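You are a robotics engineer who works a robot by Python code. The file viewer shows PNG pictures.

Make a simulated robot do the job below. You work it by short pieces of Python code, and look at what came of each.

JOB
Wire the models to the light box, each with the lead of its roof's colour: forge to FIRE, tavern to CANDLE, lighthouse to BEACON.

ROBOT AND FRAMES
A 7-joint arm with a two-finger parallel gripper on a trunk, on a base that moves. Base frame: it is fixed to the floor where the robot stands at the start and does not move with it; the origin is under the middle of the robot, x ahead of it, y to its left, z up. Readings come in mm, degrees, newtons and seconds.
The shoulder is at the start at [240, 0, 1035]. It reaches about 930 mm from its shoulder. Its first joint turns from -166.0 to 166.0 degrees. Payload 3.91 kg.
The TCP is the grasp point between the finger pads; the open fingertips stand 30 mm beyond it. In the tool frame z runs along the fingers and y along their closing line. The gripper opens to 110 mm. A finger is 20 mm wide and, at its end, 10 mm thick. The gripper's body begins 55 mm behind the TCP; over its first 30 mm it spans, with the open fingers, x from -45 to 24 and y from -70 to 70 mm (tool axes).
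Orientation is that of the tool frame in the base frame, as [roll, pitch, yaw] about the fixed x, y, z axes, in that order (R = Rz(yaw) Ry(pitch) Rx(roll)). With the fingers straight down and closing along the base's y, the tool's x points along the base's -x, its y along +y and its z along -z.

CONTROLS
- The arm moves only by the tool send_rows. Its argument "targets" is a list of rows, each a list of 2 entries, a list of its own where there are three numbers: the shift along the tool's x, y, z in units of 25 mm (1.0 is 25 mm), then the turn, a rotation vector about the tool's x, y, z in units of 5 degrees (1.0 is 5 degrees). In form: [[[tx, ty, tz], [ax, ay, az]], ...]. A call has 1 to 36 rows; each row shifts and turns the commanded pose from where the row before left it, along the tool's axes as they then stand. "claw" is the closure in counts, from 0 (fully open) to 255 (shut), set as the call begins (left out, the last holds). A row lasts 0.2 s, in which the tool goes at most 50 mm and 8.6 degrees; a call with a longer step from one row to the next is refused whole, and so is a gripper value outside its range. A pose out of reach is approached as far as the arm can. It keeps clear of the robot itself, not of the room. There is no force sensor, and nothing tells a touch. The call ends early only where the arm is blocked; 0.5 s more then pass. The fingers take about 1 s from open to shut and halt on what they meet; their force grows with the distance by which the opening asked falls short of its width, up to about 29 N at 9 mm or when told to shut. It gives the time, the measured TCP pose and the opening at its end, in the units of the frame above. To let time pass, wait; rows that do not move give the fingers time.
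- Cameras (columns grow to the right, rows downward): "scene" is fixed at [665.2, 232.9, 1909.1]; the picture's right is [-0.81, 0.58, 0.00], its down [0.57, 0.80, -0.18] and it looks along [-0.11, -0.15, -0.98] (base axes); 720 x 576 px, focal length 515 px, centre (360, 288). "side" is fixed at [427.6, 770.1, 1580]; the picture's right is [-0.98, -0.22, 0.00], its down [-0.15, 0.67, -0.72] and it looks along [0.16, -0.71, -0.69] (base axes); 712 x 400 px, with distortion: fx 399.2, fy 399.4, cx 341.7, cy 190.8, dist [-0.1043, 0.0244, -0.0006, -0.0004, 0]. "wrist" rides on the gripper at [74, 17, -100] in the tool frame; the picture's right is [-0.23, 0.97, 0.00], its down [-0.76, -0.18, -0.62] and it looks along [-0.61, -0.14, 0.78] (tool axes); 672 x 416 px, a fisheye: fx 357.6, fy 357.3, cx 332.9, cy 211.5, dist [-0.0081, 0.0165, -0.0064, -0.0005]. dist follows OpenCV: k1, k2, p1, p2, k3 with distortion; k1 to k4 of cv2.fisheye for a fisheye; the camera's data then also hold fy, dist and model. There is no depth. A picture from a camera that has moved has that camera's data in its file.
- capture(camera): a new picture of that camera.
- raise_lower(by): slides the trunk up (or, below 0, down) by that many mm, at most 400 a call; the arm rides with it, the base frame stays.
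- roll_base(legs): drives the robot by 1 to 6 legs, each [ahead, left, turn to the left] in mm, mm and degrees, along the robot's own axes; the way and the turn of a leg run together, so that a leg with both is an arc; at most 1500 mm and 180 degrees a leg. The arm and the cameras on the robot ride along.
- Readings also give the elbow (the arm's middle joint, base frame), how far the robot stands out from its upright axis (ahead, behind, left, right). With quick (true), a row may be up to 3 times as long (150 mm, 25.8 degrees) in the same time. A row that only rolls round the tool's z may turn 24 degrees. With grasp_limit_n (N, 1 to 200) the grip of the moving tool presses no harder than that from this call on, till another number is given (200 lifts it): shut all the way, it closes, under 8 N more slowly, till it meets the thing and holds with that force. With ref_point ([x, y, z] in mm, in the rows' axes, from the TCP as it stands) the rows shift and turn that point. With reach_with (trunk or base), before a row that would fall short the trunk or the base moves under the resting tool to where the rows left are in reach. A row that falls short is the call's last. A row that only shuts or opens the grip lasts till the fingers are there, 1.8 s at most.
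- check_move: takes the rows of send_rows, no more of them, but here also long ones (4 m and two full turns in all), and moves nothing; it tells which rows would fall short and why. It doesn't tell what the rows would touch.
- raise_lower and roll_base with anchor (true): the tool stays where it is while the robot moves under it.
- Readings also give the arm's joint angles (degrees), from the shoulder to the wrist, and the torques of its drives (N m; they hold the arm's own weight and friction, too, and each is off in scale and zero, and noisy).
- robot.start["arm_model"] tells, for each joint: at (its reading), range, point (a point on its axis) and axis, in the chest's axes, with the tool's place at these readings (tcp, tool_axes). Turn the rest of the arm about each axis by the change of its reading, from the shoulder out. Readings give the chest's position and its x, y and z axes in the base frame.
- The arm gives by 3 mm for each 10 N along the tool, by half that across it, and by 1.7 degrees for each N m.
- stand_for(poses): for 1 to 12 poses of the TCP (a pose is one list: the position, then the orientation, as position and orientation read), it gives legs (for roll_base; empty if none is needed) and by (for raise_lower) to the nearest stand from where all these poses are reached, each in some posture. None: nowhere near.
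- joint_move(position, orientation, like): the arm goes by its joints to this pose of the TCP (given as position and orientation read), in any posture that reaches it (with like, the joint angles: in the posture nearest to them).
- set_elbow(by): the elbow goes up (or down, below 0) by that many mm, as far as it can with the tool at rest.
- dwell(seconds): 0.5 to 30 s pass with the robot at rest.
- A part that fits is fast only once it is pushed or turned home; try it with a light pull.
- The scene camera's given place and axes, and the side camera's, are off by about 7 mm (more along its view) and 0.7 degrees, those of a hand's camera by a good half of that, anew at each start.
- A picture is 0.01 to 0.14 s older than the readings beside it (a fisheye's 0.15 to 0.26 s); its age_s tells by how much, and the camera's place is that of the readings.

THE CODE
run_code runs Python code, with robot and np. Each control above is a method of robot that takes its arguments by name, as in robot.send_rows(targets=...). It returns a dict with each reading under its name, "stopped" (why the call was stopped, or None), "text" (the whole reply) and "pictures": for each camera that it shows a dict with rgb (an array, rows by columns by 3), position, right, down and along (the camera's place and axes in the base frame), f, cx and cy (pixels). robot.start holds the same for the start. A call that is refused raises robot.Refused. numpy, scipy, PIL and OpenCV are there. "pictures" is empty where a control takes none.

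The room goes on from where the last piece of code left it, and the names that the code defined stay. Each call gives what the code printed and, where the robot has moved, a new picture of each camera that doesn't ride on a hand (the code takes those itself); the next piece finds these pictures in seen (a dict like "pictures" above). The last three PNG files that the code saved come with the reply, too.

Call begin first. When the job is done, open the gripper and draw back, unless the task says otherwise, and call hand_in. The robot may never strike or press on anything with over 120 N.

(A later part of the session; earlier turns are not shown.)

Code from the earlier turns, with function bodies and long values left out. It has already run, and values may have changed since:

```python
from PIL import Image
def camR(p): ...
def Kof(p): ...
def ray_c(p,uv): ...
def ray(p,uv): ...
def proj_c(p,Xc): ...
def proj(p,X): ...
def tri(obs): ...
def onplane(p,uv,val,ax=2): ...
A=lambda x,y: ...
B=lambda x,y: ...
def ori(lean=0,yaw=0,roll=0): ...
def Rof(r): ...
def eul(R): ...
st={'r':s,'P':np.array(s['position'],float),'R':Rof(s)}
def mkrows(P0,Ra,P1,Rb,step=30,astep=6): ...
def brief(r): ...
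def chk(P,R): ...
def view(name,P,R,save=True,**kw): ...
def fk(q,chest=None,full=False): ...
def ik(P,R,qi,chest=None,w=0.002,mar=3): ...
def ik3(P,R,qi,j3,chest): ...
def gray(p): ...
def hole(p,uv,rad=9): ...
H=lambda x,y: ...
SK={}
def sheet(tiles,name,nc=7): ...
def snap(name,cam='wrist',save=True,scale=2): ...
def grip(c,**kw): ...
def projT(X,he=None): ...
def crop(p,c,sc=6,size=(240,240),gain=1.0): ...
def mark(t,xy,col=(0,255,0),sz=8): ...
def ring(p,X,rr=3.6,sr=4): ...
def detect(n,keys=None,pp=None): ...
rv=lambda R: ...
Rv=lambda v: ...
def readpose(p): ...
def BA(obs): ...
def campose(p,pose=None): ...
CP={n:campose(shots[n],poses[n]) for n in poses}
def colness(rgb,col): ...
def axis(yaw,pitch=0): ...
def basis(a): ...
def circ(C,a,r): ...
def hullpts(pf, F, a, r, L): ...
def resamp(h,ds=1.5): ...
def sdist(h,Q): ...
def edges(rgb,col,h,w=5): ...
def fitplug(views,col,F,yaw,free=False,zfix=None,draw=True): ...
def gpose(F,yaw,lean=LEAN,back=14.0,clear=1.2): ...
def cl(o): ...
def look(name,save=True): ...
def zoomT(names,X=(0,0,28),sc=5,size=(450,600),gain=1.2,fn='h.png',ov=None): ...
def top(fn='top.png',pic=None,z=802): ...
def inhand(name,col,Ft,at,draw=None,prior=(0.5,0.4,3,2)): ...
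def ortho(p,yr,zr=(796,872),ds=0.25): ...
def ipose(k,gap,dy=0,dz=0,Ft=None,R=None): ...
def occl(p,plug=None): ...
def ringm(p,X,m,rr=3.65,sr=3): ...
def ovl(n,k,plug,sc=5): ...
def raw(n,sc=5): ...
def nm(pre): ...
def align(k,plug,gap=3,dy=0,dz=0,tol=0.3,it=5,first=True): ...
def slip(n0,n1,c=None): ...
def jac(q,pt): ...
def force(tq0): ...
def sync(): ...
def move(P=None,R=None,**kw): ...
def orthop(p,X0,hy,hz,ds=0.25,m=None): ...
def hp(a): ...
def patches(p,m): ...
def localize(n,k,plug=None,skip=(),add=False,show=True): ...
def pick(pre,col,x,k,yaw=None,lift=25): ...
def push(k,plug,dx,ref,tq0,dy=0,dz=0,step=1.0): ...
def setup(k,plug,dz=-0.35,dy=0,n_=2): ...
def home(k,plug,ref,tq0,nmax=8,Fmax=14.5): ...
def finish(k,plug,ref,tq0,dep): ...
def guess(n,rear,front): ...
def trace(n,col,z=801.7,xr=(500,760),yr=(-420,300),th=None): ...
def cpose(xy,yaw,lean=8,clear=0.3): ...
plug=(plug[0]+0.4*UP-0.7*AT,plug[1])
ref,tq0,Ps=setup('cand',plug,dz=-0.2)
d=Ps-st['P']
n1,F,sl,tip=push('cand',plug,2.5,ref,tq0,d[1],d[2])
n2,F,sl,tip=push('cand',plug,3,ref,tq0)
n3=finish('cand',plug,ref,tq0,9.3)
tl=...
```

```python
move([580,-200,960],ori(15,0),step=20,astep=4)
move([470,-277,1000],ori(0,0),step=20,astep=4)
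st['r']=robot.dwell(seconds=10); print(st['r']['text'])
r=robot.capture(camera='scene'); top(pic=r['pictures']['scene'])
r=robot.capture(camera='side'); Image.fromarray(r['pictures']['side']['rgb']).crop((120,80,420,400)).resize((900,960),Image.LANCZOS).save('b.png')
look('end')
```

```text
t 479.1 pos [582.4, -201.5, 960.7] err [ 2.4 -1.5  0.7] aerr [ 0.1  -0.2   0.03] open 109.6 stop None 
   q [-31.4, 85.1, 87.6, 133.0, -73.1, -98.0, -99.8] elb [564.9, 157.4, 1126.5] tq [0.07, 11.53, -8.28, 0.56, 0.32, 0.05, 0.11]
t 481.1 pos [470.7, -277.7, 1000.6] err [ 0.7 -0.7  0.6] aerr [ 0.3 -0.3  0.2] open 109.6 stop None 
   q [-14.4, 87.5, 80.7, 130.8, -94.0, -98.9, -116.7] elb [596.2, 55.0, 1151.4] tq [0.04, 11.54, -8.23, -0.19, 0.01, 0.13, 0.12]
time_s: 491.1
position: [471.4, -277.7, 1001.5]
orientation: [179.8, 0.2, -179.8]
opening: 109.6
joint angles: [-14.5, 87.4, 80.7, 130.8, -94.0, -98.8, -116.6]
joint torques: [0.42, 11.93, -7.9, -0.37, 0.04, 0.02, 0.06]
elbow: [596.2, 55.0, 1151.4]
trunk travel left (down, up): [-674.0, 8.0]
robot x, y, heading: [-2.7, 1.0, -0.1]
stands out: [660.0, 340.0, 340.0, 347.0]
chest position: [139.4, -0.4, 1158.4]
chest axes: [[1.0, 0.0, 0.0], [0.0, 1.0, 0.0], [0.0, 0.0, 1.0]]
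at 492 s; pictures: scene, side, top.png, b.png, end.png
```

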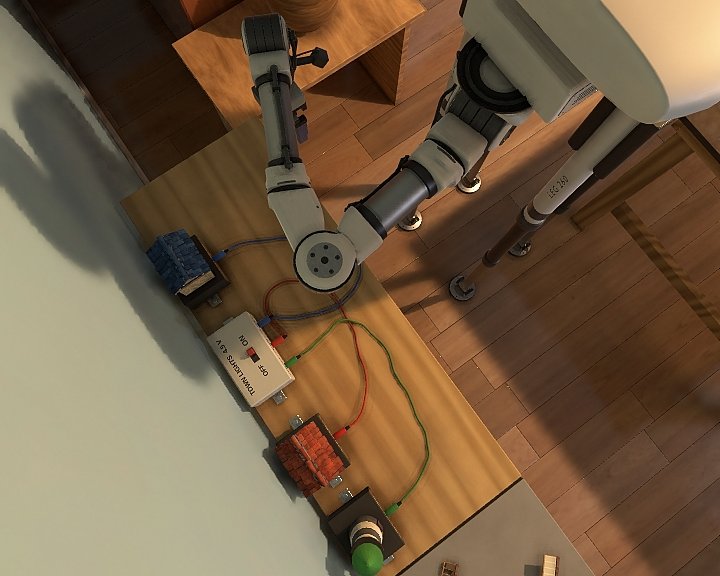

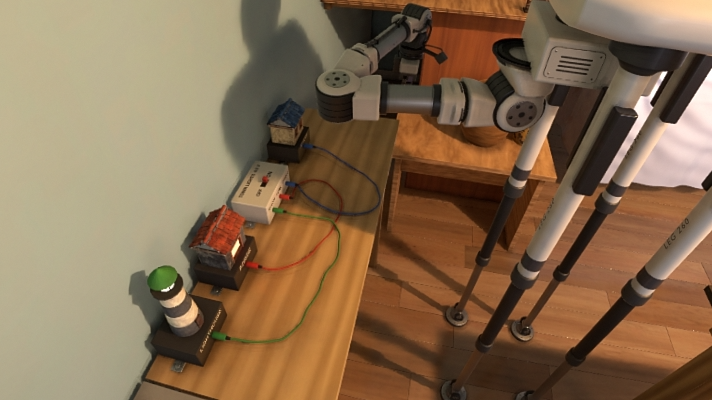

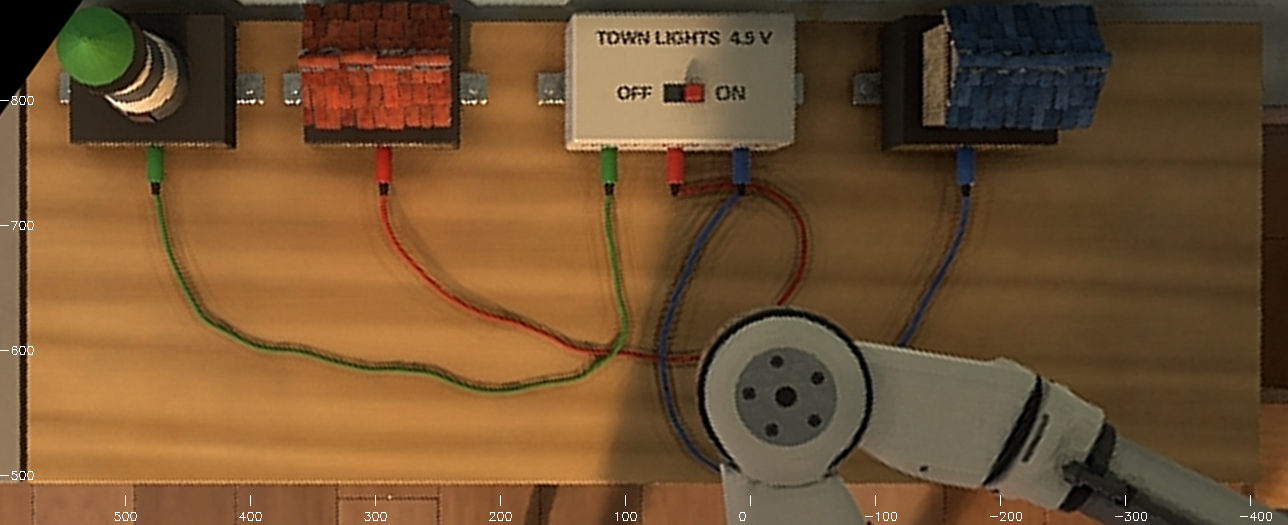

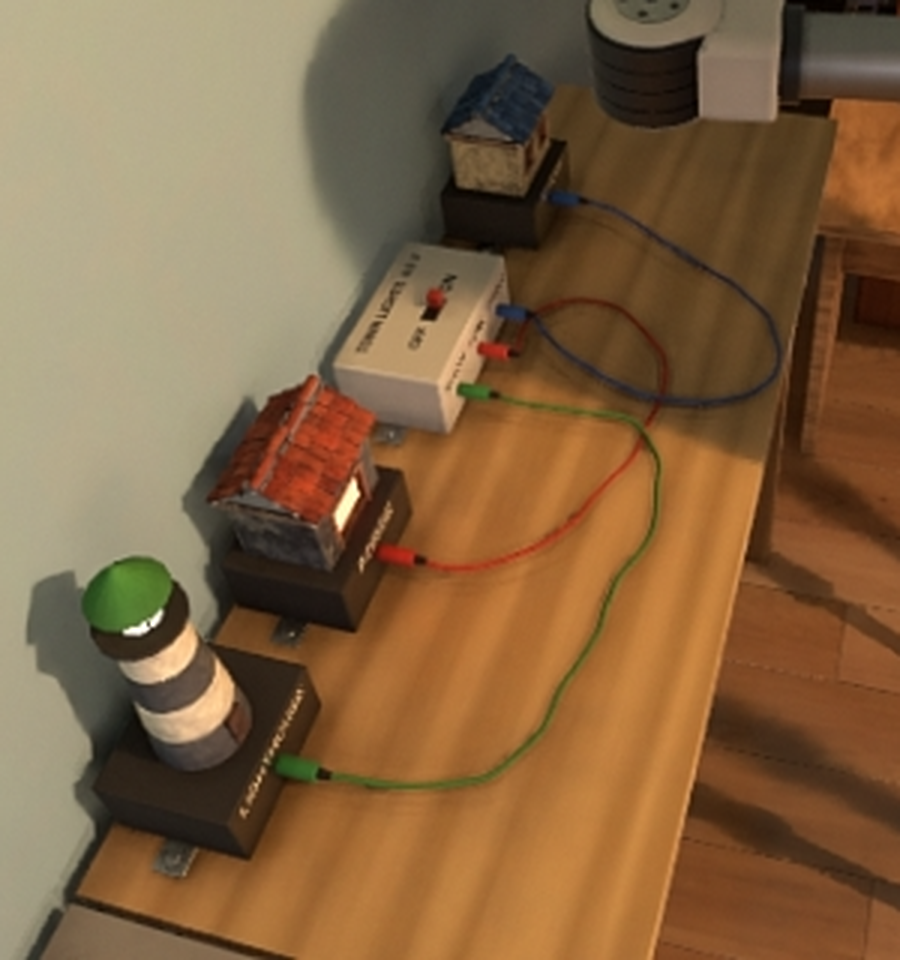

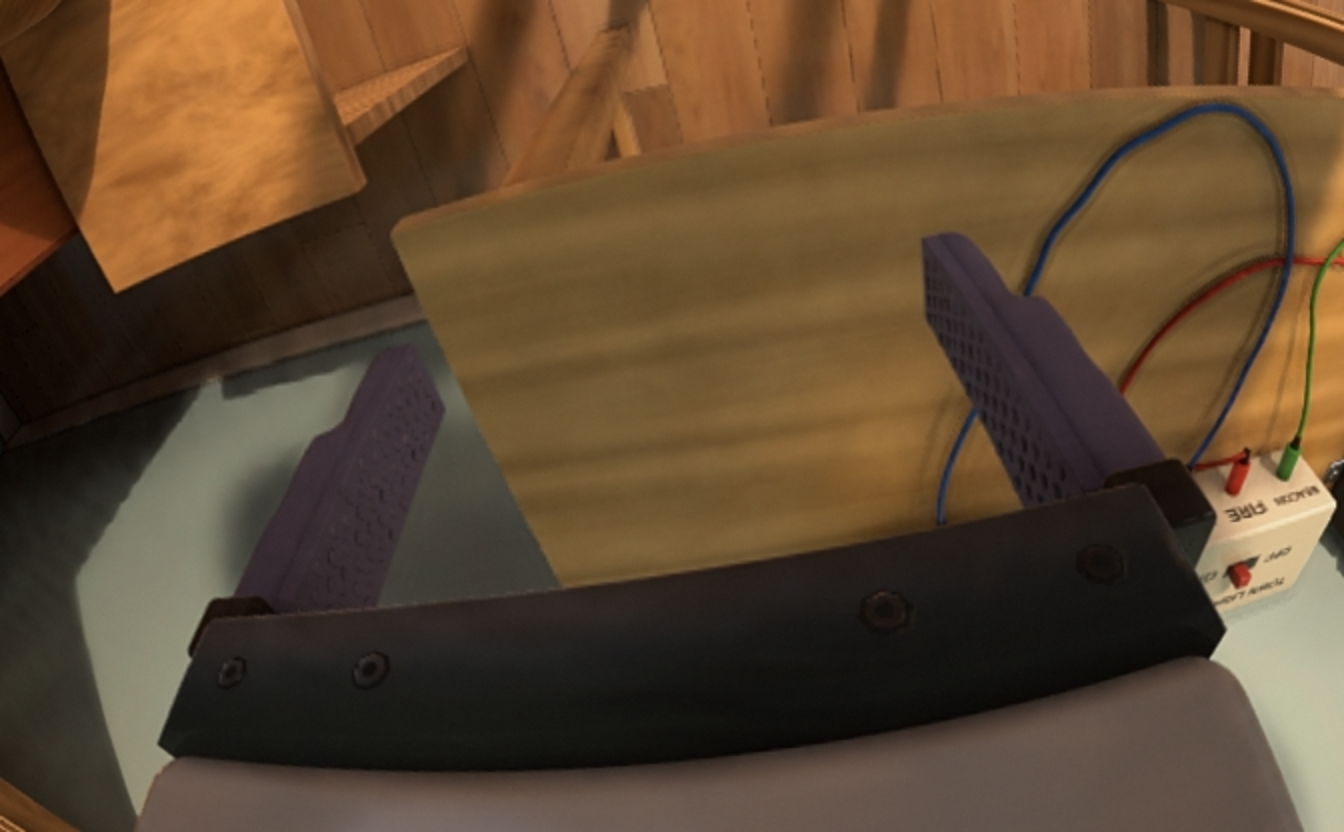

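Request:
hand_in()

```text
Handed in.
```

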